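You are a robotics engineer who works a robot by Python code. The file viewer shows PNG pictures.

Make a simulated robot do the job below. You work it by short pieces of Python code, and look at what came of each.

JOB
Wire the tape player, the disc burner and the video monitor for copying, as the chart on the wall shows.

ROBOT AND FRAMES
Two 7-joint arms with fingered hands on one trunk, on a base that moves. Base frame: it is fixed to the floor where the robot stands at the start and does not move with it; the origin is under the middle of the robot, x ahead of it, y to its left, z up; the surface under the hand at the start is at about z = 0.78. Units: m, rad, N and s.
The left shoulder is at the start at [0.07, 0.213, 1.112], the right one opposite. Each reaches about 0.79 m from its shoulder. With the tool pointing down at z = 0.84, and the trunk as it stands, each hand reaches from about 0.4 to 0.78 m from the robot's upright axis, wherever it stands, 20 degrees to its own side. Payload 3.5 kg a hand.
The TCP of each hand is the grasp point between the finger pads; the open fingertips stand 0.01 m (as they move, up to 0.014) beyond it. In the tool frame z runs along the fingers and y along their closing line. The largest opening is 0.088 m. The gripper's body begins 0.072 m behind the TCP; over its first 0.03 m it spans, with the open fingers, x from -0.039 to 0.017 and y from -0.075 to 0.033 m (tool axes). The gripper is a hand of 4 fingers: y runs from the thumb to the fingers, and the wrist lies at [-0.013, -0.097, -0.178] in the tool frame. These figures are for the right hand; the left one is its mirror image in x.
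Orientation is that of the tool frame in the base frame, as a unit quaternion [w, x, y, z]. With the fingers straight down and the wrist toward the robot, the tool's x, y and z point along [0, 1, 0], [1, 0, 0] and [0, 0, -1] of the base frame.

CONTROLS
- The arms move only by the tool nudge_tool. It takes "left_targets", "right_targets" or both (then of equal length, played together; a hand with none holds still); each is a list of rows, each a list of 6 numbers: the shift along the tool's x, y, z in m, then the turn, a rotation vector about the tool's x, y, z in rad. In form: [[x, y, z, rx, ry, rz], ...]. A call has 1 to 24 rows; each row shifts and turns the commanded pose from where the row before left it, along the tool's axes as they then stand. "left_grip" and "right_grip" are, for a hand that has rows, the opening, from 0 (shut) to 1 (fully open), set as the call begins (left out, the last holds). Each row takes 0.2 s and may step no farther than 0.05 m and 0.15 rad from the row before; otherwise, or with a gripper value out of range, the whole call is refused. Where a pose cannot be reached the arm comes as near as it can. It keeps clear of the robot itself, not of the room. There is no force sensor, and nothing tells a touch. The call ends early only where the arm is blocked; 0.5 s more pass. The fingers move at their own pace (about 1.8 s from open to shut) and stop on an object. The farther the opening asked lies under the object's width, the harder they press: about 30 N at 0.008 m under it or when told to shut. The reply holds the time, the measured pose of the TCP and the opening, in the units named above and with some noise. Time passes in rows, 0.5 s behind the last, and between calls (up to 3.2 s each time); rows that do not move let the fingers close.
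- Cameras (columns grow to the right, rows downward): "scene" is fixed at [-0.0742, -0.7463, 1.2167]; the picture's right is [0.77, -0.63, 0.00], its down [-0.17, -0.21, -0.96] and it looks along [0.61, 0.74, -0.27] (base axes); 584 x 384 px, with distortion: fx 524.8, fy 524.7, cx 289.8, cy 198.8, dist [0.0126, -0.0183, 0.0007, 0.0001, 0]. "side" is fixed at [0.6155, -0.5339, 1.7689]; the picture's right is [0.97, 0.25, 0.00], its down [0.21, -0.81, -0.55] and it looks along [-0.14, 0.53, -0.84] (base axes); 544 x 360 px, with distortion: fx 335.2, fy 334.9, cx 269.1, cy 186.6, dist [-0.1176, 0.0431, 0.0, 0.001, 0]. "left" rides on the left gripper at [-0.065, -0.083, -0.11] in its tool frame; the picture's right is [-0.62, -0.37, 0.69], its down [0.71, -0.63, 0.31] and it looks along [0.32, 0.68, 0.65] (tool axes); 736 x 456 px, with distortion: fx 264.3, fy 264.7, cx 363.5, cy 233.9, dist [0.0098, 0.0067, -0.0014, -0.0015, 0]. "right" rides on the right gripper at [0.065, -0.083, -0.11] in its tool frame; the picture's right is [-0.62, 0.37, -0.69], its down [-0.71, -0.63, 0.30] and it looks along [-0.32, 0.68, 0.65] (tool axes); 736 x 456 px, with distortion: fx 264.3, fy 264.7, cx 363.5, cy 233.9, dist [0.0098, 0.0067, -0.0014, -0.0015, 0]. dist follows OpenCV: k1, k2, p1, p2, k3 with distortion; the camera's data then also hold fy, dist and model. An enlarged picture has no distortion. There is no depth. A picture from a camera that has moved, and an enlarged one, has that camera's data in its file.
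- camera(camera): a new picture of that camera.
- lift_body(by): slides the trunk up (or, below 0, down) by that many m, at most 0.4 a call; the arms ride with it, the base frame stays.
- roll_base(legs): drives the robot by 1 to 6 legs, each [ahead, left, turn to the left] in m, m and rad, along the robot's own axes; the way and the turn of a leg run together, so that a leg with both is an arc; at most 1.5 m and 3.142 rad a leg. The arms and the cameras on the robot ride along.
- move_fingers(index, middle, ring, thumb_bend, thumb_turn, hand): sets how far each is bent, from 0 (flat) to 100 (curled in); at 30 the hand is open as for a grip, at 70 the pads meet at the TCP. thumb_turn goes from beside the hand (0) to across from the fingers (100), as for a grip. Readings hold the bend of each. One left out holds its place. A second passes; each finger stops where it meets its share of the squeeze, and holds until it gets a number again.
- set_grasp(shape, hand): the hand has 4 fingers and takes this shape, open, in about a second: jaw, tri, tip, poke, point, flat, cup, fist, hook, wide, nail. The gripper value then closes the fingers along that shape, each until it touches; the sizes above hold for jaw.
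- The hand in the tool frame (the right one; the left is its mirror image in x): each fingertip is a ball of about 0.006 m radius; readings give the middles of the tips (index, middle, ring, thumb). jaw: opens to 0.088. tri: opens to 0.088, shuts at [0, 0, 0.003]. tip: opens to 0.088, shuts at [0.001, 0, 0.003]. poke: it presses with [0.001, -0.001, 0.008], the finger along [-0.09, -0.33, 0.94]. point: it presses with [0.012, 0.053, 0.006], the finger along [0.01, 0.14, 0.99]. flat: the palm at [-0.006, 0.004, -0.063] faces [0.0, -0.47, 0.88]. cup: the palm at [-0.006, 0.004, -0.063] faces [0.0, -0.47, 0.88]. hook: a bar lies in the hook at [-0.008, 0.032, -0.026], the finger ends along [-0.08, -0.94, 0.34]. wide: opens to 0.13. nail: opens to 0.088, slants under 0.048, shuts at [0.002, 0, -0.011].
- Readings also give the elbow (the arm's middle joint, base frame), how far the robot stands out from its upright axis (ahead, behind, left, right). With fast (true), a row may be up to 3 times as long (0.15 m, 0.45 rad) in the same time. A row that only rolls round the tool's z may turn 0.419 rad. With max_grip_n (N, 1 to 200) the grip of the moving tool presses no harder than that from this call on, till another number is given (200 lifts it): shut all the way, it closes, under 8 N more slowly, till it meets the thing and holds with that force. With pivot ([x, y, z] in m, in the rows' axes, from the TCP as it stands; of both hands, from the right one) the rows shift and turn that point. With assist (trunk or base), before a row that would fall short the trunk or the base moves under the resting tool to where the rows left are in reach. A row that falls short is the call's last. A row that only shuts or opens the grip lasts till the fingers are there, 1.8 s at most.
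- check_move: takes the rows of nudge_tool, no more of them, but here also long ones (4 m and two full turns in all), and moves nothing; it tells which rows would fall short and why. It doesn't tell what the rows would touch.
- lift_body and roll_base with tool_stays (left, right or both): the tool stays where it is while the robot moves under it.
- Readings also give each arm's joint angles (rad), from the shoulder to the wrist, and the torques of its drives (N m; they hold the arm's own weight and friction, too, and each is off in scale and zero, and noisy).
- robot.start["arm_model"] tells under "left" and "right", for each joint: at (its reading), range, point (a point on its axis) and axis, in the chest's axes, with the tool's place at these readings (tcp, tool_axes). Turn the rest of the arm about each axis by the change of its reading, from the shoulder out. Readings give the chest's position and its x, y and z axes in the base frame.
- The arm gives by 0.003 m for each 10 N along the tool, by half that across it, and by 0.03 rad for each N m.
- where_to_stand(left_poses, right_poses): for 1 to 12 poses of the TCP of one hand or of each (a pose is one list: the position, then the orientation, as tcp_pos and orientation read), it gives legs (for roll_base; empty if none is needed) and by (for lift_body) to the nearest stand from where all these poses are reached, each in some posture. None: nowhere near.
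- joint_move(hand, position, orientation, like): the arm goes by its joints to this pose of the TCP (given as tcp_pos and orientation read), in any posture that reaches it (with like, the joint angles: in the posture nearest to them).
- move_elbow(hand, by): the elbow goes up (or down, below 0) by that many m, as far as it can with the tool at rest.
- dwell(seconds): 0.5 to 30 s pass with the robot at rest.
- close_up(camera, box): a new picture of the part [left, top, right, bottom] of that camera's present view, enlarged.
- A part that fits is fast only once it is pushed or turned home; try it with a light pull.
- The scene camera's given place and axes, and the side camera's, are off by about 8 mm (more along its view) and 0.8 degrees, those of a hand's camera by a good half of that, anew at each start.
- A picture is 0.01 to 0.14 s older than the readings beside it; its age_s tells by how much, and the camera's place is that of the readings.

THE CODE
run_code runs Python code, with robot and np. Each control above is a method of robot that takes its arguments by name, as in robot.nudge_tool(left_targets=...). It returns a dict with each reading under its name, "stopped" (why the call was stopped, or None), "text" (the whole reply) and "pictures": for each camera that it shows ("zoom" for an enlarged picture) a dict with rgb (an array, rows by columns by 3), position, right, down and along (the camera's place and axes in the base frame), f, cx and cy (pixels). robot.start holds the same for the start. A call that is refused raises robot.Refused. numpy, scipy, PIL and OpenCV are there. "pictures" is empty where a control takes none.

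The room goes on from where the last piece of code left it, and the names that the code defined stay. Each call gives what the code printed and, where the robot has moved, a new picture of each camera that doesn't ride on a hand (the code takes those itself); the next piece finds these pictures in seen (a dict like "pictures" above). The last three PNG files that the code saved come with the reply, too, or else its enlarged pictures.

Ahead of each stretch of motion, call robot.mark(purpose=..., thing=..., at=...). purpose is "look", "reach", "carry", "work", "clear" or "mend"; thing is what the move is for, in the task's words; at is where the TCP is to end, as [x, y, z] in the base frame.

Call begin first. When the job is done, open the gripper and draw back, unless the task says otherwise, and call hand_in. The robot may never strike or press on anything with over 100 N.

Request:
begin()

```text
The code runs in /workdir/runs/start0.
clock: 0.0
left_tcp_pos: [0.4858, 0.2822, 1.0702]
left_orientation: [-0.001, 0.707, 0.707, -0.001]
left_finger_gap: 0.0876
left_shape: jaw
left_bend: [30.0, 30.0, 30.0, 30.0, 97.0]
left_fingertips: [[-0.0048, 0.0489, 0.0022], [0.0091, 0.0499, 0.0028], [0.0223, 0.0503, 0.0001], [0.0003, -0.0511, 0.0005]]
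left_joint angles: [2.965, -0.04, -0.382, 2.051, -0.318, -0.297, -0.143]
left_joint torques: [9.33, -1.89, -1.78, -4.05, -0.28, 0.43, -0.01]
left_elbow: [0.1476, 0.2105, 1.3993]
right_tcp_pos: [0.5395, -0.1488, 1.0984]
right_orientation: [-0.001, 0.707, 0.707, 0.0]
right_finger_gap: 0.0875
right_shape: jaw
right_bend: [30.0, 30.0, 30.0, 30.0, 97.0]
right_fingertips: [[0.0055, 0.0488, 0.0023], [-0.0095, 0.05, 0.003], [-0.0229, 0.0504, 0.0001], [-0.0007, -0.0501, 0.0009]]
right_joint angles: [2.862, 0.087, 0.309, 1.806, 0.326, -0.421, -0.016]
right_joint torques: [9.76, 0.23, 1.08, -5.49, -0.06, 0.45, 0.0]
right_elbow: [0.1767, -0.2303, 1.3848]
trunk travel left (down, up): [-0.675, 0.165]
robot x, y, heading: [0.0018, 0.0003, 0.001]
stands out: [0.604, 0.265, 0.337, 0.286]
chest position: [0.003, 0.0008, 1.1106]
chest axes: [[1.0, 0.0, -0.0026], [0.0, 1.0, -0.0003], [0.0026, 0.0003, 1.0]]
at 0 s; pictures: scene, side
```

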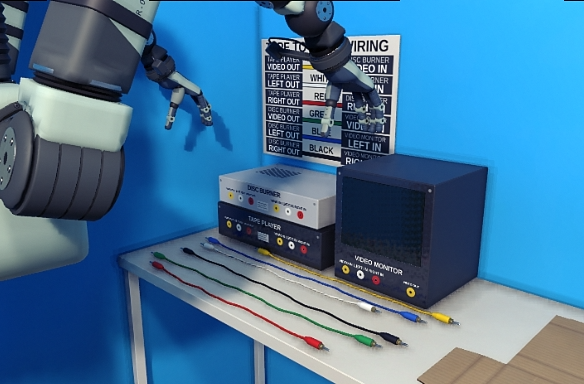

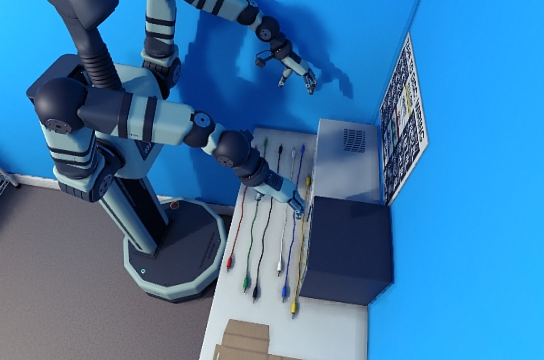

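```python
from PIL import Image
import cv2, os, json
def save(p,name,scale=1):
    im=Image.fromarray(p['rgb'])
    if scale!=1: im=im.resize((int(im.width*scale),int(im.height*scale)),Image.LANCZOS)
    im.save(name)
print(robot.start.keys())
print(robot.start['arm_model'])
r=robot.close_up(camera='scene',box=[250,25,410,175]); save(r['pictures']['zoom'],'a.png')
print({k:(v if k!='rgb' else v.shape) for k,v in r['pictures']['zoom'].items()})
r=robot.camera(camera='left'); save(r['pictures']['left'],'b.png',1.5); L0=r['pictures']['left']
r=robot.camera(camera='right'); save(r['pictures']['right'],'c.png',1.5); R0=r['pictures']['right']
print({k:(v if k!='rgb' else v.shape) for k,v in R0.items()})
```

```text
dict_keys(['stopped', 'text', 'clock', 'left_tcp_pos', 'left_orientation', 'left_finger_gap', 'left_shape', 'left_bend', 'left_fingertips', 'left_joint angles', 'left_joint torques', 'left_elbow', 'right_tcp_pos', 'right_orientation', 'right_finger_gap', 'right_shape', 'right_bend', 'right_fingertips', 'right_joint angles', 'right_joint torques', 'right_elbow', 'trunk travel left (down, up)', 'robot x, y, heading', 'stands out', 'chest position', 'chest axes', 'pictures', 'arm_model'])
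{'left': {'at': [2.96566, -0.04067, -0.38153, 2.05146, -0.31782, -0.29671, -0.14259], 'range': [[-1.15192, 2.96706], [-0.40143, 2.56563], [-2.56563, 2.56563], [0.03491, 2.51327], [-1.46608, 1.46608], [-2.00713, 2.00713], [-3.00197, 3.00197]], 'point': [[0.0672, 0.1451, 0.0004], [0.0672, 0.2126, 0.0004], [0.0824, 0.209, 0.0875], [0.1445, 0.2112, 0.2866], [0.3237, 0.2925, 0.1806], [0.3822, 0.2955, 0.1382], [0.4155, 0.2955, 0.0944]], 'axis': [[0.0, -1.0, -0.0003], [-0.985, 0.0, 0.1724], [-0.1723, 0.041, -0.9842], [-0.3603, 0.9273, 0.1017], [0.5767, 0.1357, 0.8056], [0.1131, -0.9899, 0.0858], [-0.6051, -0.0002, 0.7961]], 'slides': [False, False, False, False, False, False, False], 'tcp': [0.4798, 0.2829, -0.0392], 'tool_axes': [[0.0, 1.0, 0.0002], [1.0, 0.0, 0.0042], [0.0042, 0.0002, -1.0]]}, 'right': {'at': [2.86251, 0.08727, 0.30875, 1.80676, 0.32638, -0.41975, -0.01536], 'range': [[-1.15192, 2.96706], [-0.40143, 2.56563], [-2.56563, 2.56563], [0.03491, 2.51327], [-1.46608, 1.46608], [-2.00713, 2.00713], [-3.00197, 3.00197]], 'point': [[0.0672, -0.1457, 0.0003], [0.0672, -0.2132, 0.0003], [0.0912, -0.2209, 0.0851], [0.1741, -0.2302, 0.2763], [0.373, -0.1609, 0.2015], [0.4364, -0.1613, 0.1667], [0.4697, -0.1613, 0.1229]], 'axis': [[0.0, -1.0, -0.0003], [0.962, 0.0001, -0.273], [0.2719, -0.0874, 0.9583], [-0.2697, 0.949, 0.1631], [-0.4804, 0.0142, -0.877], [-0.0122, -0.9999, -0.0095], [0.6051, 0.0002, -0.7962]], 'slides': [False, False, False, False, False, False, False], 'tcp': [0.534, -0.1487, -0.0107], 'tool_axes': [[0.0, 1.0, 0.0002], [1.0, 0.0, 0.0041], [0.0041, 0.0002, -1.0]]}}
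{'position': array([-0.0742, -0.7463,  1.2167]), 'right': array([ 0.7736, -0.6336,  0.    ]), 'down': array([-0.1723, -0.2104, -0.9623]), 'along': array([ 0.6097,  0.7445, -0.272 ]), 'f': 1348.1, 'cx': 188.8, 'cy': 446.2, 'age_s': 0.102, 'rgb': (385, 584, 3)}
{'position': array([ 0.4568, -0.0833,  1.2081]), 'right': array([ 0.3696, -0.6204,  0.6918]), 'down': array([-0.6312, -0.714 , -0.3031]), 'along': array([ 0.682 , -0.3246, -0.6554]), 'f': 264.3, 'cx': 363.5, 'cy': 233.9, 'fy': 264.7, 'dist': array([ 0.0098,  0.0067, -0.0014, -0.0015,  0.    ]), 'model': 'radial', 'age_s': 0.014, 'rgb': (456, 736, 3)}
at 0 s; pictures: a.png, b.png, c.png
```

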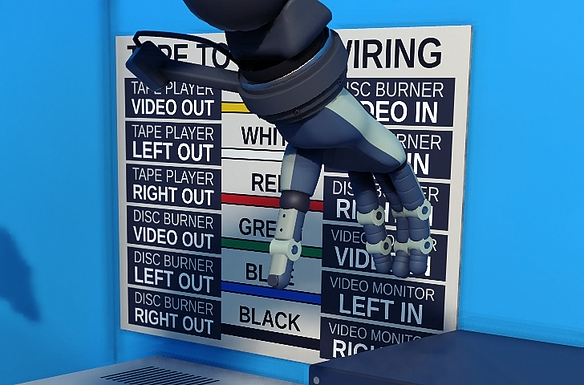

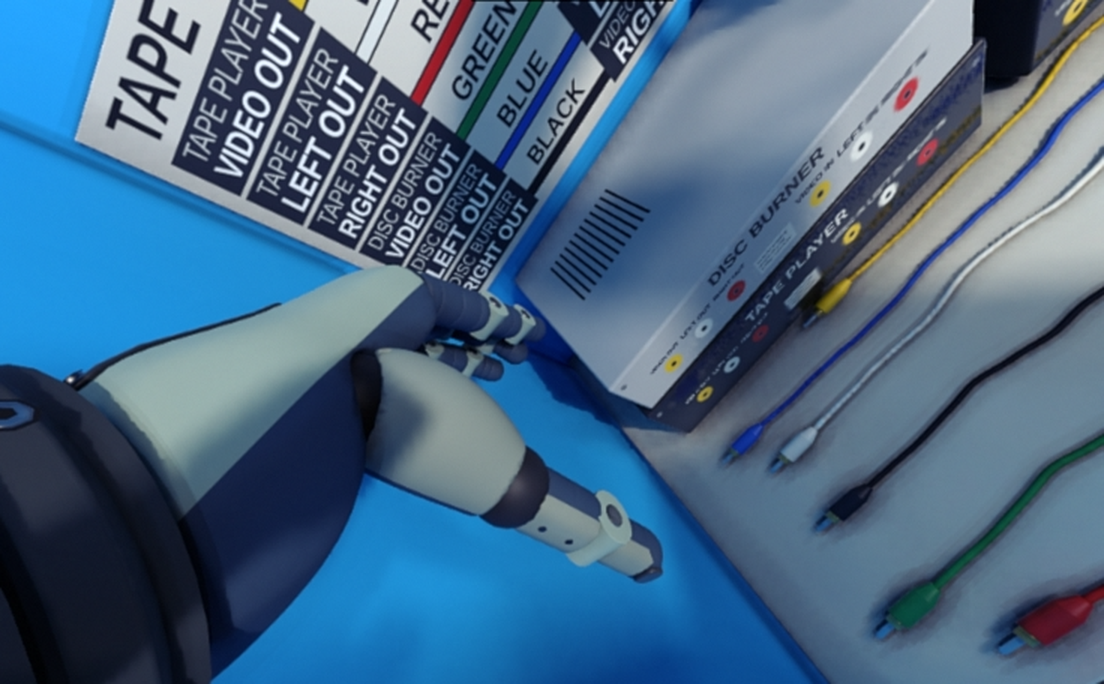

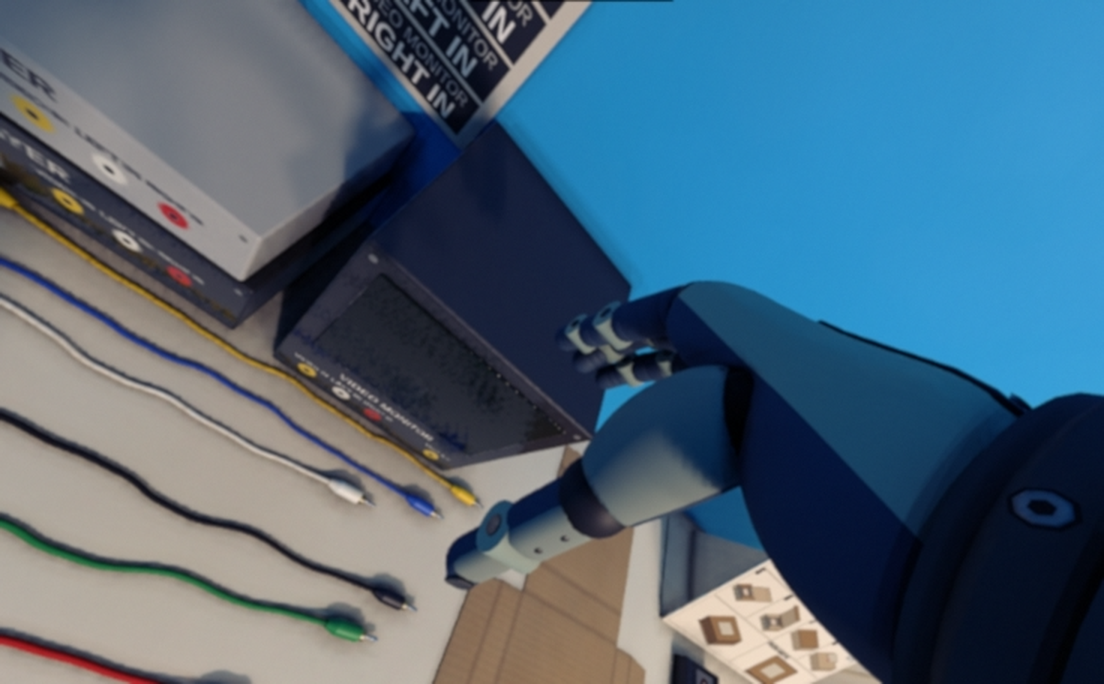

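```python
def cu(cam,box,name=None):
    p=robot.close_up(camera=cam,box=box)['pictures']['zoom']
    if name: save(p,name,2)
    return p
Z1=cu('scene',[210,165,345,275],'a.png')
Z2=cu('scene',[330,235,440,310],'b.png')
Z3=cu('side',[360,20,450,210],'c.png')
```

```text
at 0 s; pictures: a.png, b.png, c.png
```

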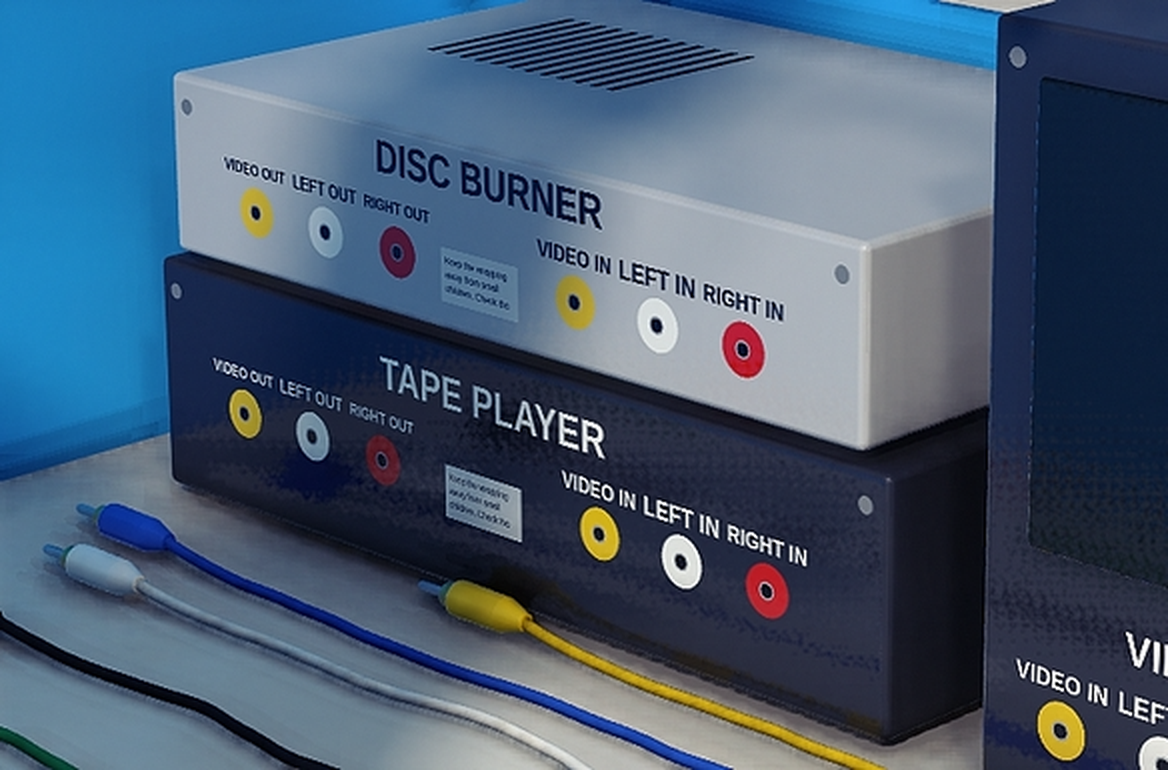

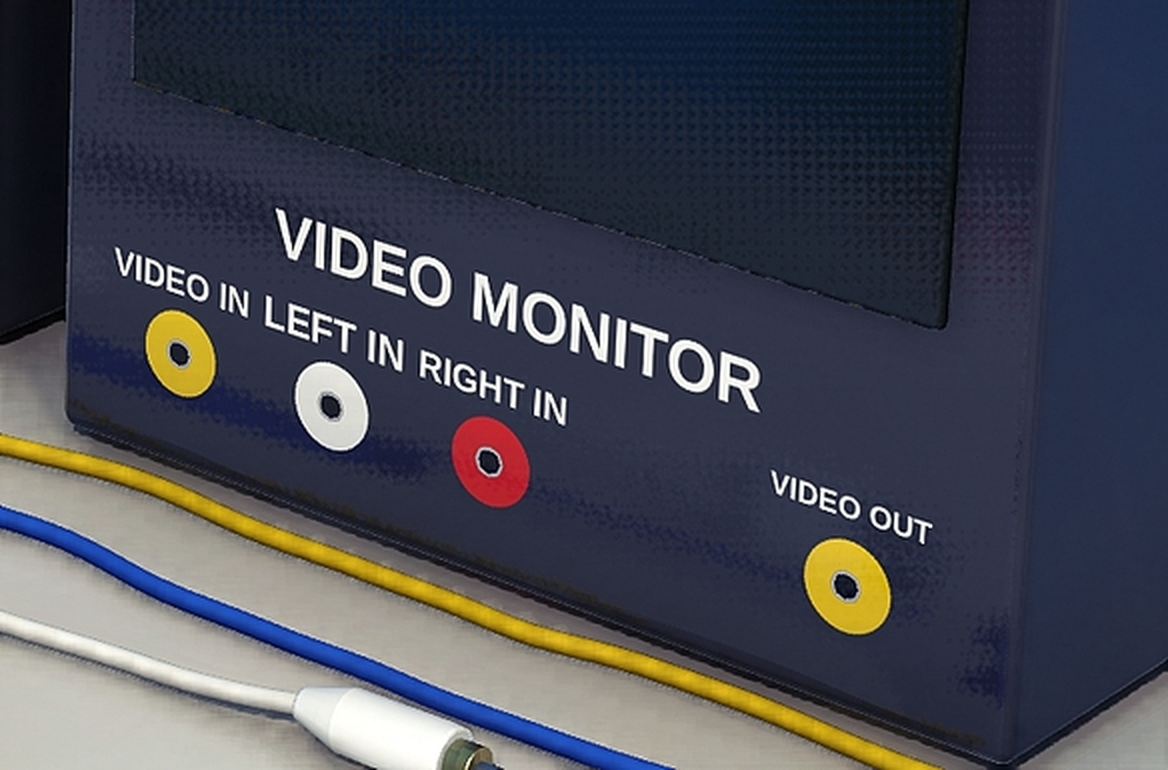

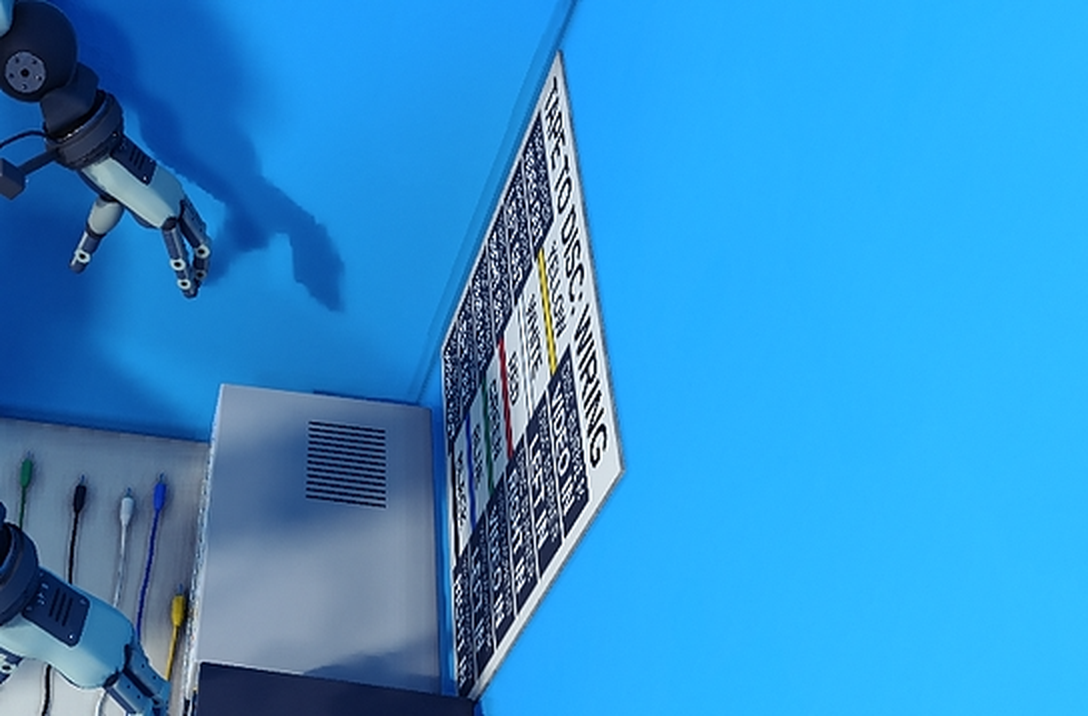

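```python
Z4=cu('scene',[290,290,470,370],'a.png')
Z5=cu('scene',[140,225,290,290],'b.png')
Z6=cu('side',[205,115,365,335],'c.png')
for z in (Z1,Z2,Z4,Z5,Z6): print(z['f'],z['cx'],z['cy'],z['rgb'].shape)
```

```text
1838.4 335.0 118.2 (385, 584, 3)
2697.6 -196.7 -186.0 (385, 584, 3)
1705.6 -0.7 -233.1 (385, 584, 3)
2045.7 583.3 -36.2 (385, 584, 3)
531.9 245.8 115.2 (358, 544, 3)
at 0 s; pictures: a.png, b.png, c.png
```

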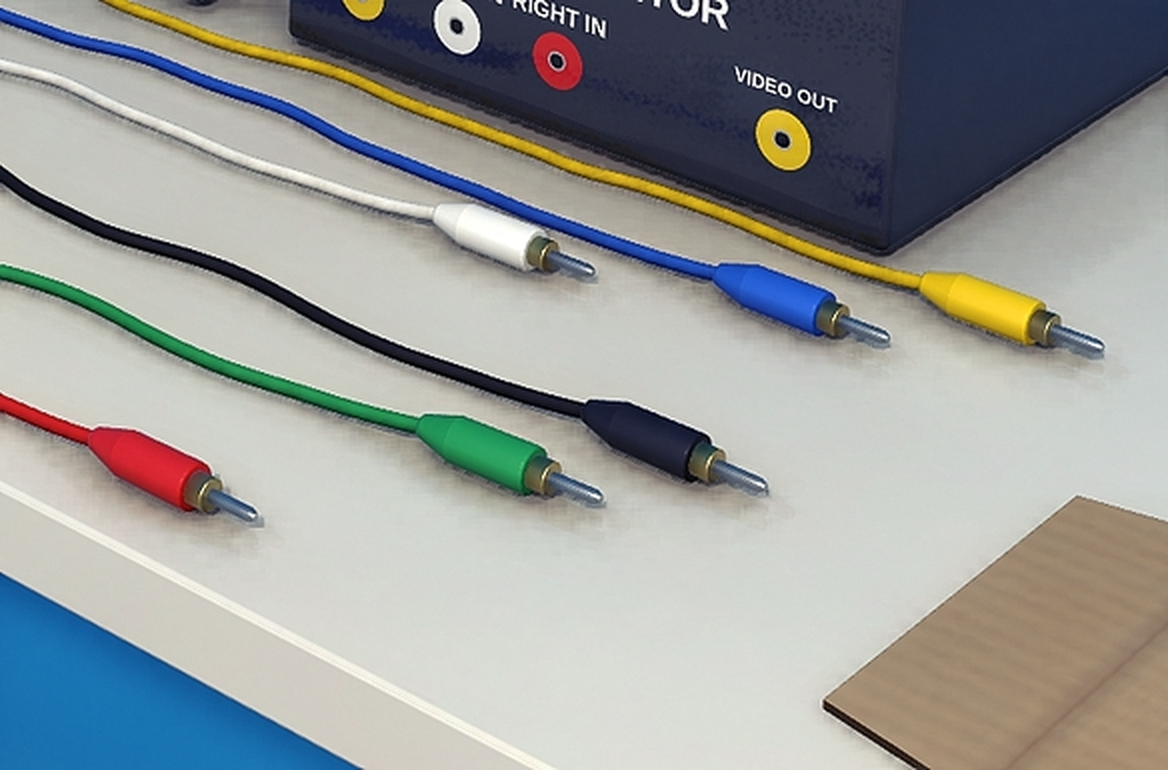

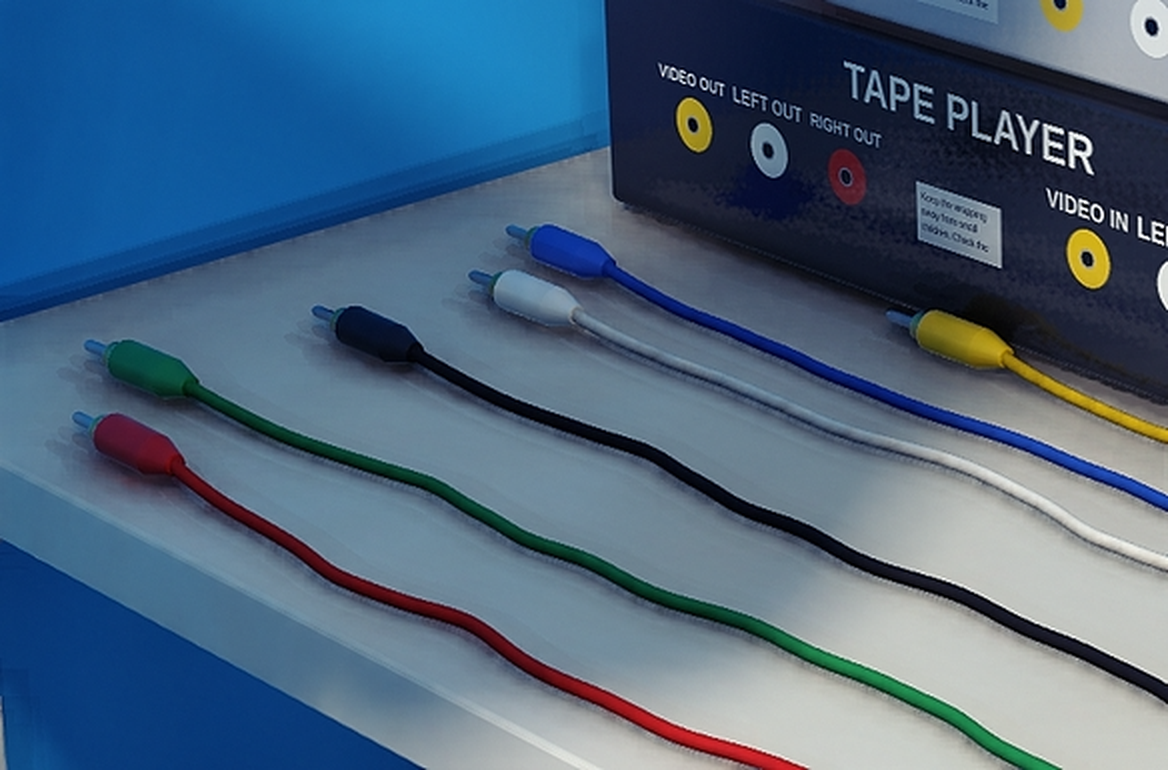

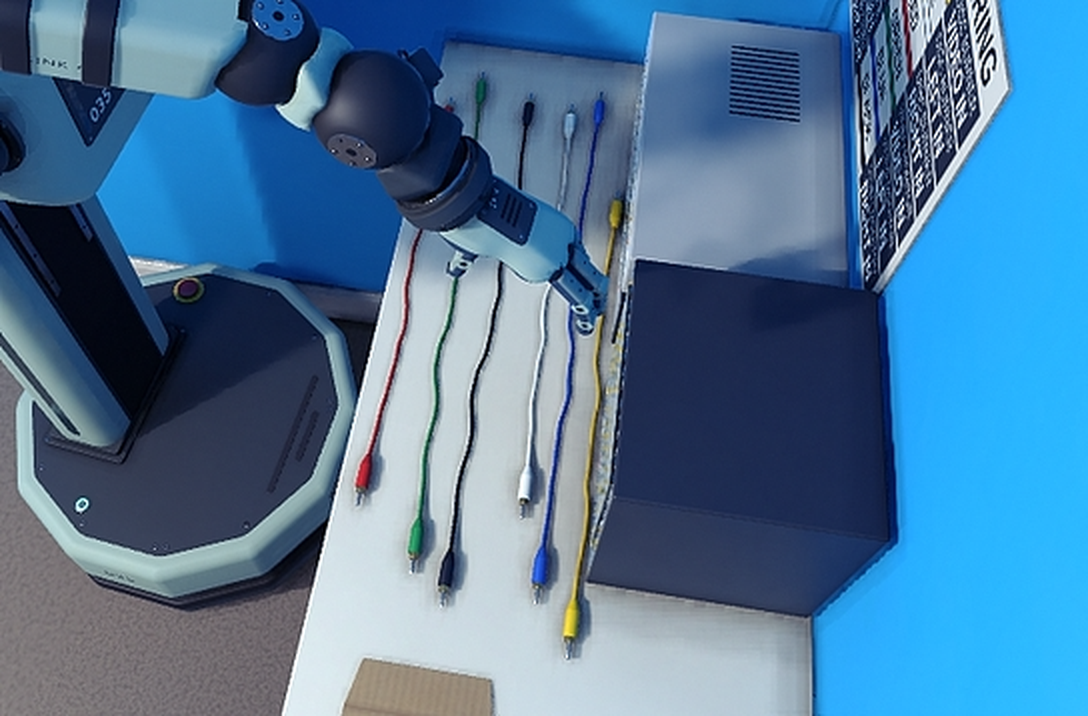

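```python
from scipy.spatial.transform import Rotation as Rot
from scipy.optimize import least_squares
np.set_printoptions(precision=4,suppress=True,linewidth=160)
def Rc(p): 
    M=np.array([p['right'],p['down'],p['along']]).T
    U,_,Vt=np.linalg.svd(M); return U@Vt
def nrm(p,u,v):
    if 'dist' in p and p['dist'] is not None:
        K=np.array([[p['f'],0,p['cx']],[0,p.get('fy',p['f']),p['cy']],[0,0,1]])
        x=cv2.undistortPoints(np.array([[[u,v]]],float),K,np.array(p['dist'],float))[0,0]
        return np.array([x[0],x[1],1])
    return np.array([(u-p['cx'])/p['f'],(v-p['cy'])/p['f'],1])
def ray(p,u,v):
    d=Rc(p)@nrm(p,u,v); return np.array(p['position'],float),d/np.linalg.norm(d)
def onz(p,u,v,z):
    o,d=ray(p,u,v); return o+d*(z-o[2])/d[2]
def tri(rays):
    A=np.zeros((3,3));b=np.zeros(3)
    for o,d in rays:
        P=np.eye(3)-np.outer(d,d);A+=P;b+=P@o
    X=np.linalg.solve(A,b)
    return X,[np.linalg.norm(np.cross(X-o,d)) for o,d in rays]
def proj(p,X):
    c=Rc(p).T@(np.array(X)-p['position'])
    x,y=c[0]/c[2],c[1]/c[2]
    if 'dist' in p and p['dist'] is not None:
        k1,k2,p1,p2,k3=p['dist'];r2=x*x+y*y;s=1+k1*r2+k2*r2*r2+k3*r2**3
        x,y=x*s+2*p1*x*y+p2*(r2+2*x*x),y*s+p1*(r2+2*y*y)+2*p2*x*y
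    return np.array([p['f']*x+p['cx'],p.get('fy',p['f'])*y+p['cy']])
def h(u): return (u+0.5)/2-0.5
tips4={'red':(258,517),'green':(604,499),'black':(768,488),'white':(595,273),'blue':(890,340),'yellow':(1104,349)}
tips6={'red':(359,503),'green':(412,572),'black':(443,604),'white':(522,517),'blue':(536,603),'yellow':(569,657)}
for k in tips4:
    print(k,tri([ray(Z4,*map(h,tips4[k])),ray(Z6,*map(h,tips6[k]))]))
t5={'green':(86,344),'black':(314,310),'white':(470,275),'blue':(508,230),'yellow':(888,315)}
t6={'green':(482,72),'black':(531,94),'white':(572,105),'blue':(601,92),'yellow':(618,191)}
for k in t5:
    print(k,tri([ray(Z5,*map(h,t5[k])),ray(Z6,*map(h,t6[k]))]))
print('burner corner',tri([ray(Z1,h(176),h(74)),ray(Z6,h(654),h(13))]))
print('monitor bottom corner',tri([ray(Z4,h(888),h(252)),ray(Z6,h(588),h(581))]))
# jack from left cam
for nm,a,b in [('bVO',(256,213),(673,363)),('bLO',(325,232),(703,328)),('bRO',(397,252),(736,291)),('bVI',(574,302),(820,193)),('bLI',(657,325),(861,146)),('bRI',(742,349),(907,94)),('tVO',(245,414),(704,394)),('tLO',(312,436),(731,365)),('tRO',(382,460),(760,333))]:
    print(nm,tri([ray(Z1,*map(h,a)),ray(L0,(b[0]+.5)/1.5-.5,(b[1]+.5)/1.5-.5)]))
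for nm,a,b in [('mVI',(179,354),(307,370)),('mLI',(331,406),(341,394)),('mRI',(490,462),(373,414)),('mVO',(846,586),(431,454))]:
    print(nm,tri([ray(Z2,*map(h,a)),ray(R0,(b[0]+.5)/1.5-.5,(b[1]+.5)/1.5-.5)]))
```

```text
red (array([ 0.4108, -0.2434,  0.7859]), [np.float64(0.0035225227961418614), np.float64(0.003522522796141729)])
green (array([ 0.4773, -0.2914,  0.7867]), [np.float64(0.002088474947979263), np.float64(0.002088474947979123)])
black (array([ 0.5123, -0.3112,  0.7854]), [np.float64(0.002055882704627673), np.float64(0.0020558827046276277)])
white (array([ 0.5619, -0.2155,  0.7848]), [np.float64(0.0016023327631423494), np.float64(0.0016023327631423483)])
blue (array([ 0.5923, -0.288 ,  0.7851]), [np.float64(0.0006884610588467448), np.float64(0.0006884610588468319)])
yellow (array([ 0.6307, -0.3251,  0.7849]), [np.float64(0.0003564073764542692), np.float64(0.00035640737645414763)])
green (array([0.3836, 0.3125, 0.7801]), [np.float64(0.003793270945590511), np.float64(0.003793270945590573)])
black (array([0.4491, 0.2955, 0.7789]), [np.float64(0.0025929576783449695), np.float64(0.00259295767834512)])
white (array([0.5004, 0.2922, 0.7784]), [np.float64(0.002022985863933655), np.float64(0.0020229858639338534)])
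blue (array([0.5303, 0.3211, 0.778 ]), [np.float64(0.0023446644675342828), np.float64(0.00234466446753409)])
yellow (array([0.5777, 0.1813, 0.7792]), [np.float64(0.0012375977315491967), np.float64(0.0012375977315490214)])
burner corner (array([0.5763, 0.3191, 0.9264]), [np.float64(0.0013446600727423236), np.float64(0.0013446600727423216)])
monitor bottom corner (array([ 0.6336, -0.2567,  0.7834]), [np.float64(0.0007807573376029989), np.float64(0.0007807573376032189)])
bVO (array([0.5789, 0.2678, 0.888 ]), [np.float64(0.0031718538644401203), np.float64(0.00317185386444007)])
bLO (array([0.5822, 0.2315, 0.8888]), [np.float64(0.0031582892559040977), np.float64(0.003158289255904092)])
bRO (array([0.5851, 0.1949, 0.8894]), [np.float64(0.0028662087735767004), np.float64(0.0028662087735768136)])
bVI (array([0.5926, 0.1109, 0.8912]), [np.float64(0.003261793007409422), np.float64(0.003261793007409523)])
bLI (array([0.5962, 0.0752, 0.8915]), [np.float64(0.0030396283664073844), np.float64(0.0030396283664072222)])
bRI (array([0.5993, 0.0393, 0.8921]), [np.float64(0.0030036609942809354), np.float64(0.003003660994280872)])
tVO (array([0.5777, 0.278 , 0.8135]), [np.float64(0.002527384370904042), np.float64(0.0025273843709038555)])
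tLO (array([0.5807, 0.2415, 0.8145]), [np.float64(0.0023348759804013184), np.float64(0.0023348759804015956)])
tRO (array([0.5839, 0.2043, 0.8155]), [np.float64(0.0026640635701131216), np.float64(0.002664063570112818)])
mVI (array([ 0.6165, -0.0779,  0.8032]), [np.float64(0.0016094992115254561), np.float64(0.0016094992115253917)])
mLI (array([ 0.6196, -0.1146,  0.8043]), [np.float64(0.0016365824270680083), np.float64(0.0016365824270677563)])
mRI (array([ 0.6247, -0.1498,  0.8043]), [np.float64(0.0021811333001482535), np.float64(0.0021811333001482695)])
mVO (array([ 0.6325, -0.2243,  0.8054]), [np.float64(0.0023842113111698436), np.float64(0.002384211311169753)])
at 0 s; pictures: none, as the robot has not moved
```

```python
S0=robot.camera(camera='side')['pictures']['side']; C0=robot.camera(camera='scene')['pictures']['scene']
save(S0,'a.png',2)
Z7=cu('left',[440,130,620,330],'b.png')
Z8=cu('side',[285,130,345,210],'c.png')
for nm,uv in [('table far-left front',(443,40)),('table left back',(640,66)),('front edge',(286,714)),('back edge',(812,618)),('back edge2',(812,714))]:
    print(nm,onz(Z6,h(uv[0]),h(uv[1]),0.778))
print('wall base',onz(Z6,h(340),h(322),0.0),onz(Z6,h(340),h(290),0.08))
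print('mon top', [tri([ray(Z6,*map(h,a)),ray(C0,*b)]) for a,b in [((636,260),(336,166)),((615,497),(433,185)),((895,540),(488,167)),((878,292),(389,154))]])
```

```text
table far-left front [0.3188 0.3574 0.778 ]
table left back [0.5672 0.3771 0.778 ]
front edge [ 0.4056 -0.4299  0.778 ]
back edge [ 0.835  -0.2357  0.778 ]
back edge2 [ 0.8424 -0.3159  0.778 ]
wall base [0.0975 0.317  0.    ] [0.0992 0.3414 0.08  ]
mon top [(array([ 0.6135, -0.0464,  1.0049]), [np.float64(0.0008366964894871717), np.float64(0.000836696489487201)]), (array([ 0.6353, -0.2519,  1.0044]), [np.float64(0.001694734395715012), np.float64(0.0016947343957148097)]), (array([ 0.8372, -0.231 ,  1.0029]), [np.float64(0.0023977551362737797), np.float64(0.0023977551362736253)]), (array([ 0.8124, -0.0151,  0.9968]), [np.float64(0.0068375249792243), np.float64(0.00683752497922443)])]
at 0 s; pictures: a.png, b.png, c.png
```

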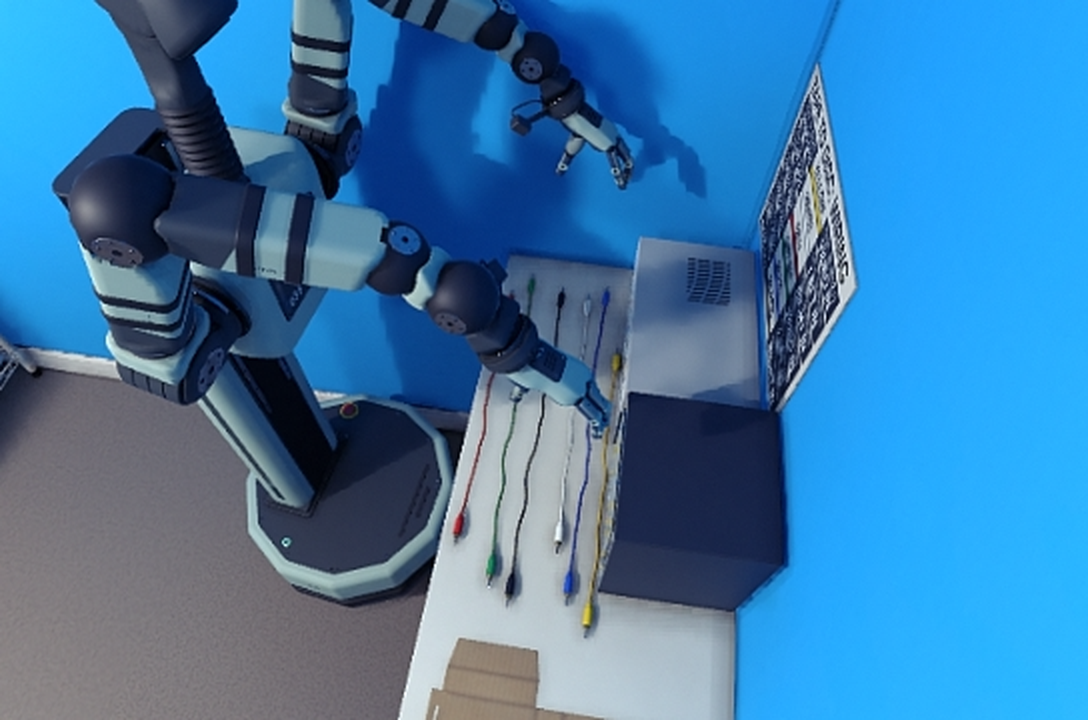

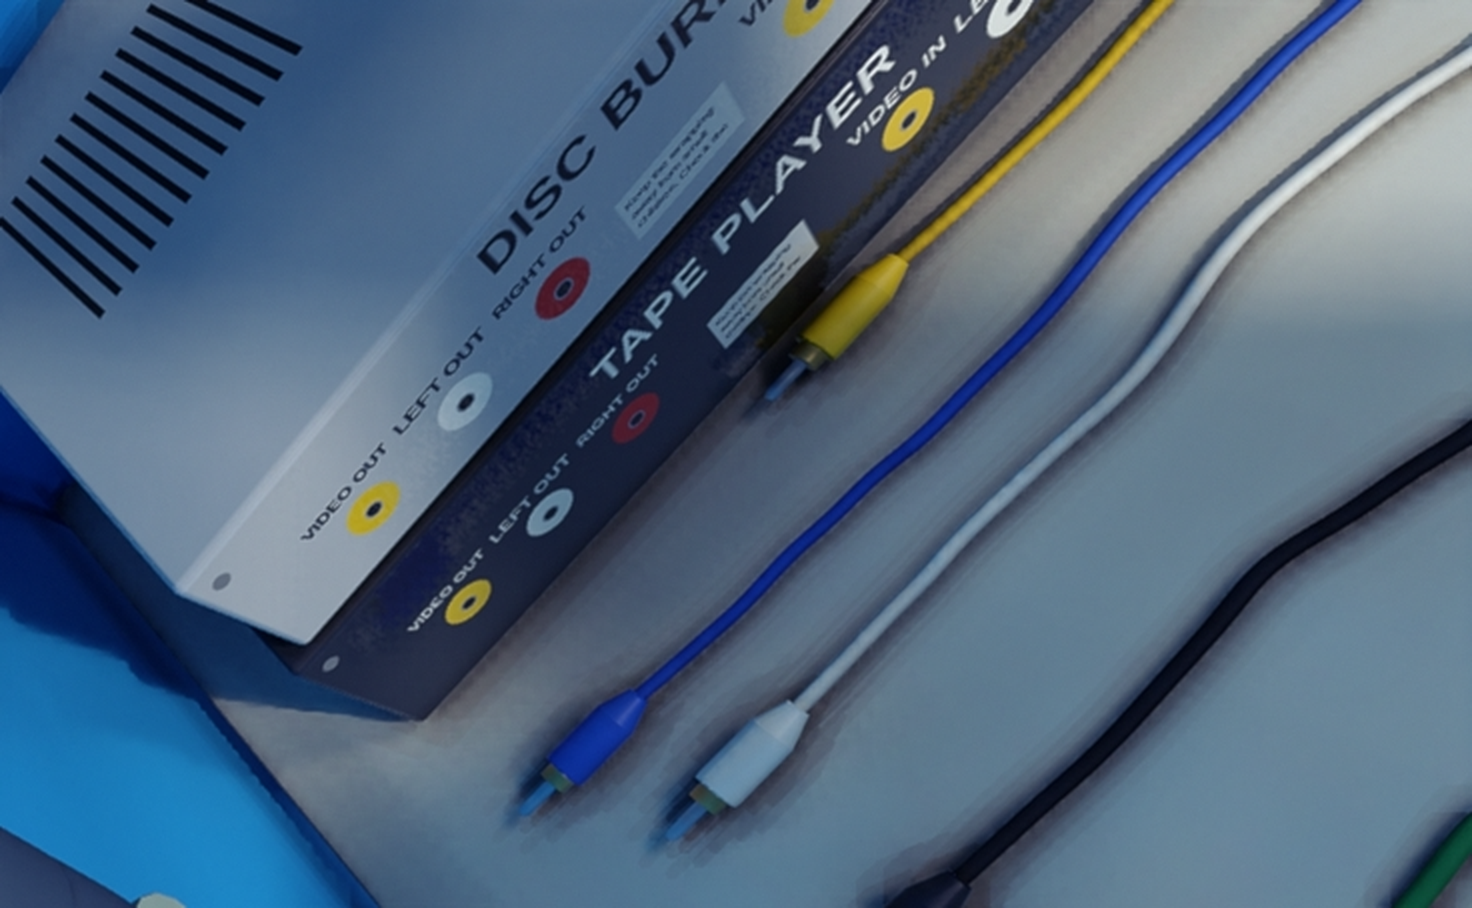

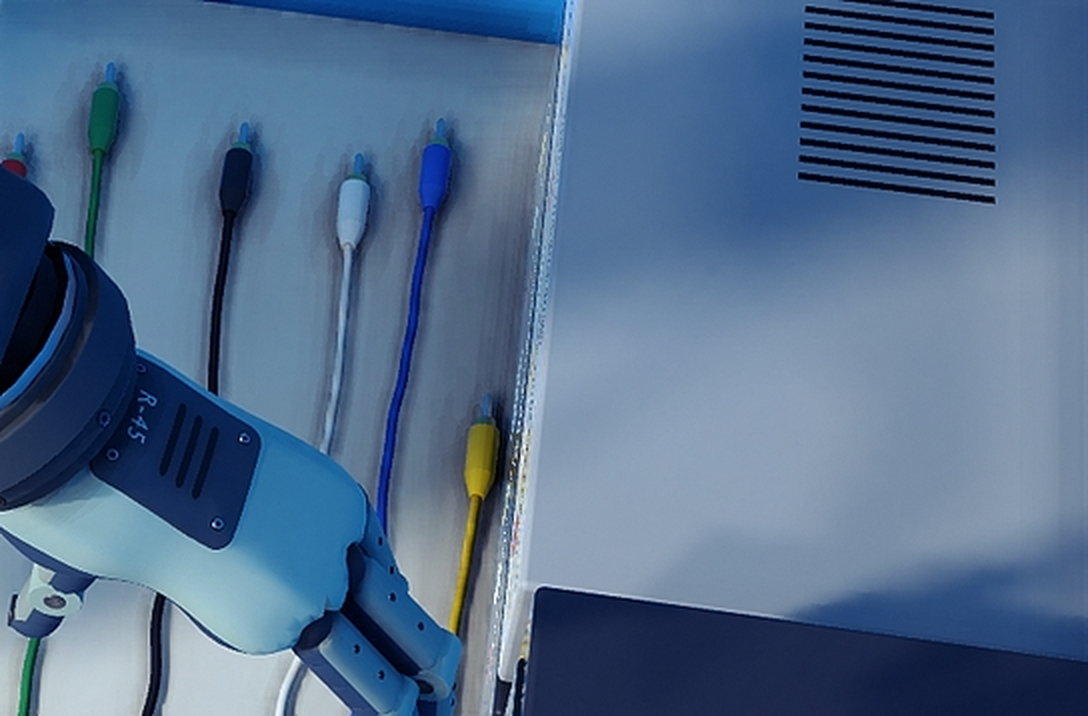

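```python
import time, pickle
def qR(q): return Rot.from_quat([q[1],q[2],q[3],q[0]]).as_matrix()
def Rq(R):
    q=Rot.from_matrix(R).as_quat(); return [float(q[3]),float(q[0]),float(q[1]),float(q[2])]
r=robot.close_up(camera='left',box=[440,130,620,330]); print(r.keys()); print(r['text'])
SZ={'scene':(584,384),'side':(544,360),'left':(736,456),'right':(736,456)}
FULL={'scene':C0,'side':S0,'left':L0,'right':R0}
def zoom_at(cam,X,z=6,full=None):
    p=full or FULL[cam]; u,v=proj(p,X); W,H=SZ[cam]; w,hh=W/z/2,H/z/2
    if not(0<u<W and 0<v<H): return None
    u=min(max(u,w),W-w); v=min(max(v,hh),H-hh)
    q=robot.close_up(camera=cam,box=[float(u-w),float(v-hh),float(u+w),float(v+hh)])['pictures']['zoom']; q['cam']=cam
    return q
SOCK0={'bVO':[0.5789,0.2678,0.888],'bLO':[0.5822,0.2315,0.8888],'bRO':[0.5851,0.1949,0.8894],'bVI':[0.5926,0.1109,0.8912],'bLI':[0.5962,0.0752,0.8915],'bRI':[0.5993,0.0393,0.8921],
'tVO':[0.5777,0.278,0.8135],'tLO':[0.5807,0.2415,0.8145],'tRO':[0.5839,0.2043,0.8155],'tVI':[0.592,0.113,0.8165],'tLI':[0.5955,0.077,0.817],'tRI':[0.599,0.041,0.8175],
'mVI':[0.6165,-0.0779,0.8032],'mLI':[0.6196,-0.1146,0.8043],'mRI':[0.6247,-0.1498,0.8043],'mVO':[0.6325,-0.2243,0.8054]}
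for k,cam in enumerate(['scene','left','right']):
    q=zoom_at(cam,SOCK0['bLI']); save(q,'abc'[k]+'.png',1.5); print(cam,q['f'],q['cx'],q['cy'],proj(q,SOCK0['bLI']))
```

```text
dict_keys(['stopped', 'text', '2.28 times; it has an f, cx and cy of its own', 'pictures'])
2.28 times; it has an f, cx and cy of its own
scene 3151.3 297.1 122.9 [291.8341 192.6961]
left 1581.9 -882.4 1015.7 [371.0178 226.5539]
right 1581.9 2035.6 890.3 [361.0334 227.6894]
at 0 s; pictures: a.png, b.png, c.png
```

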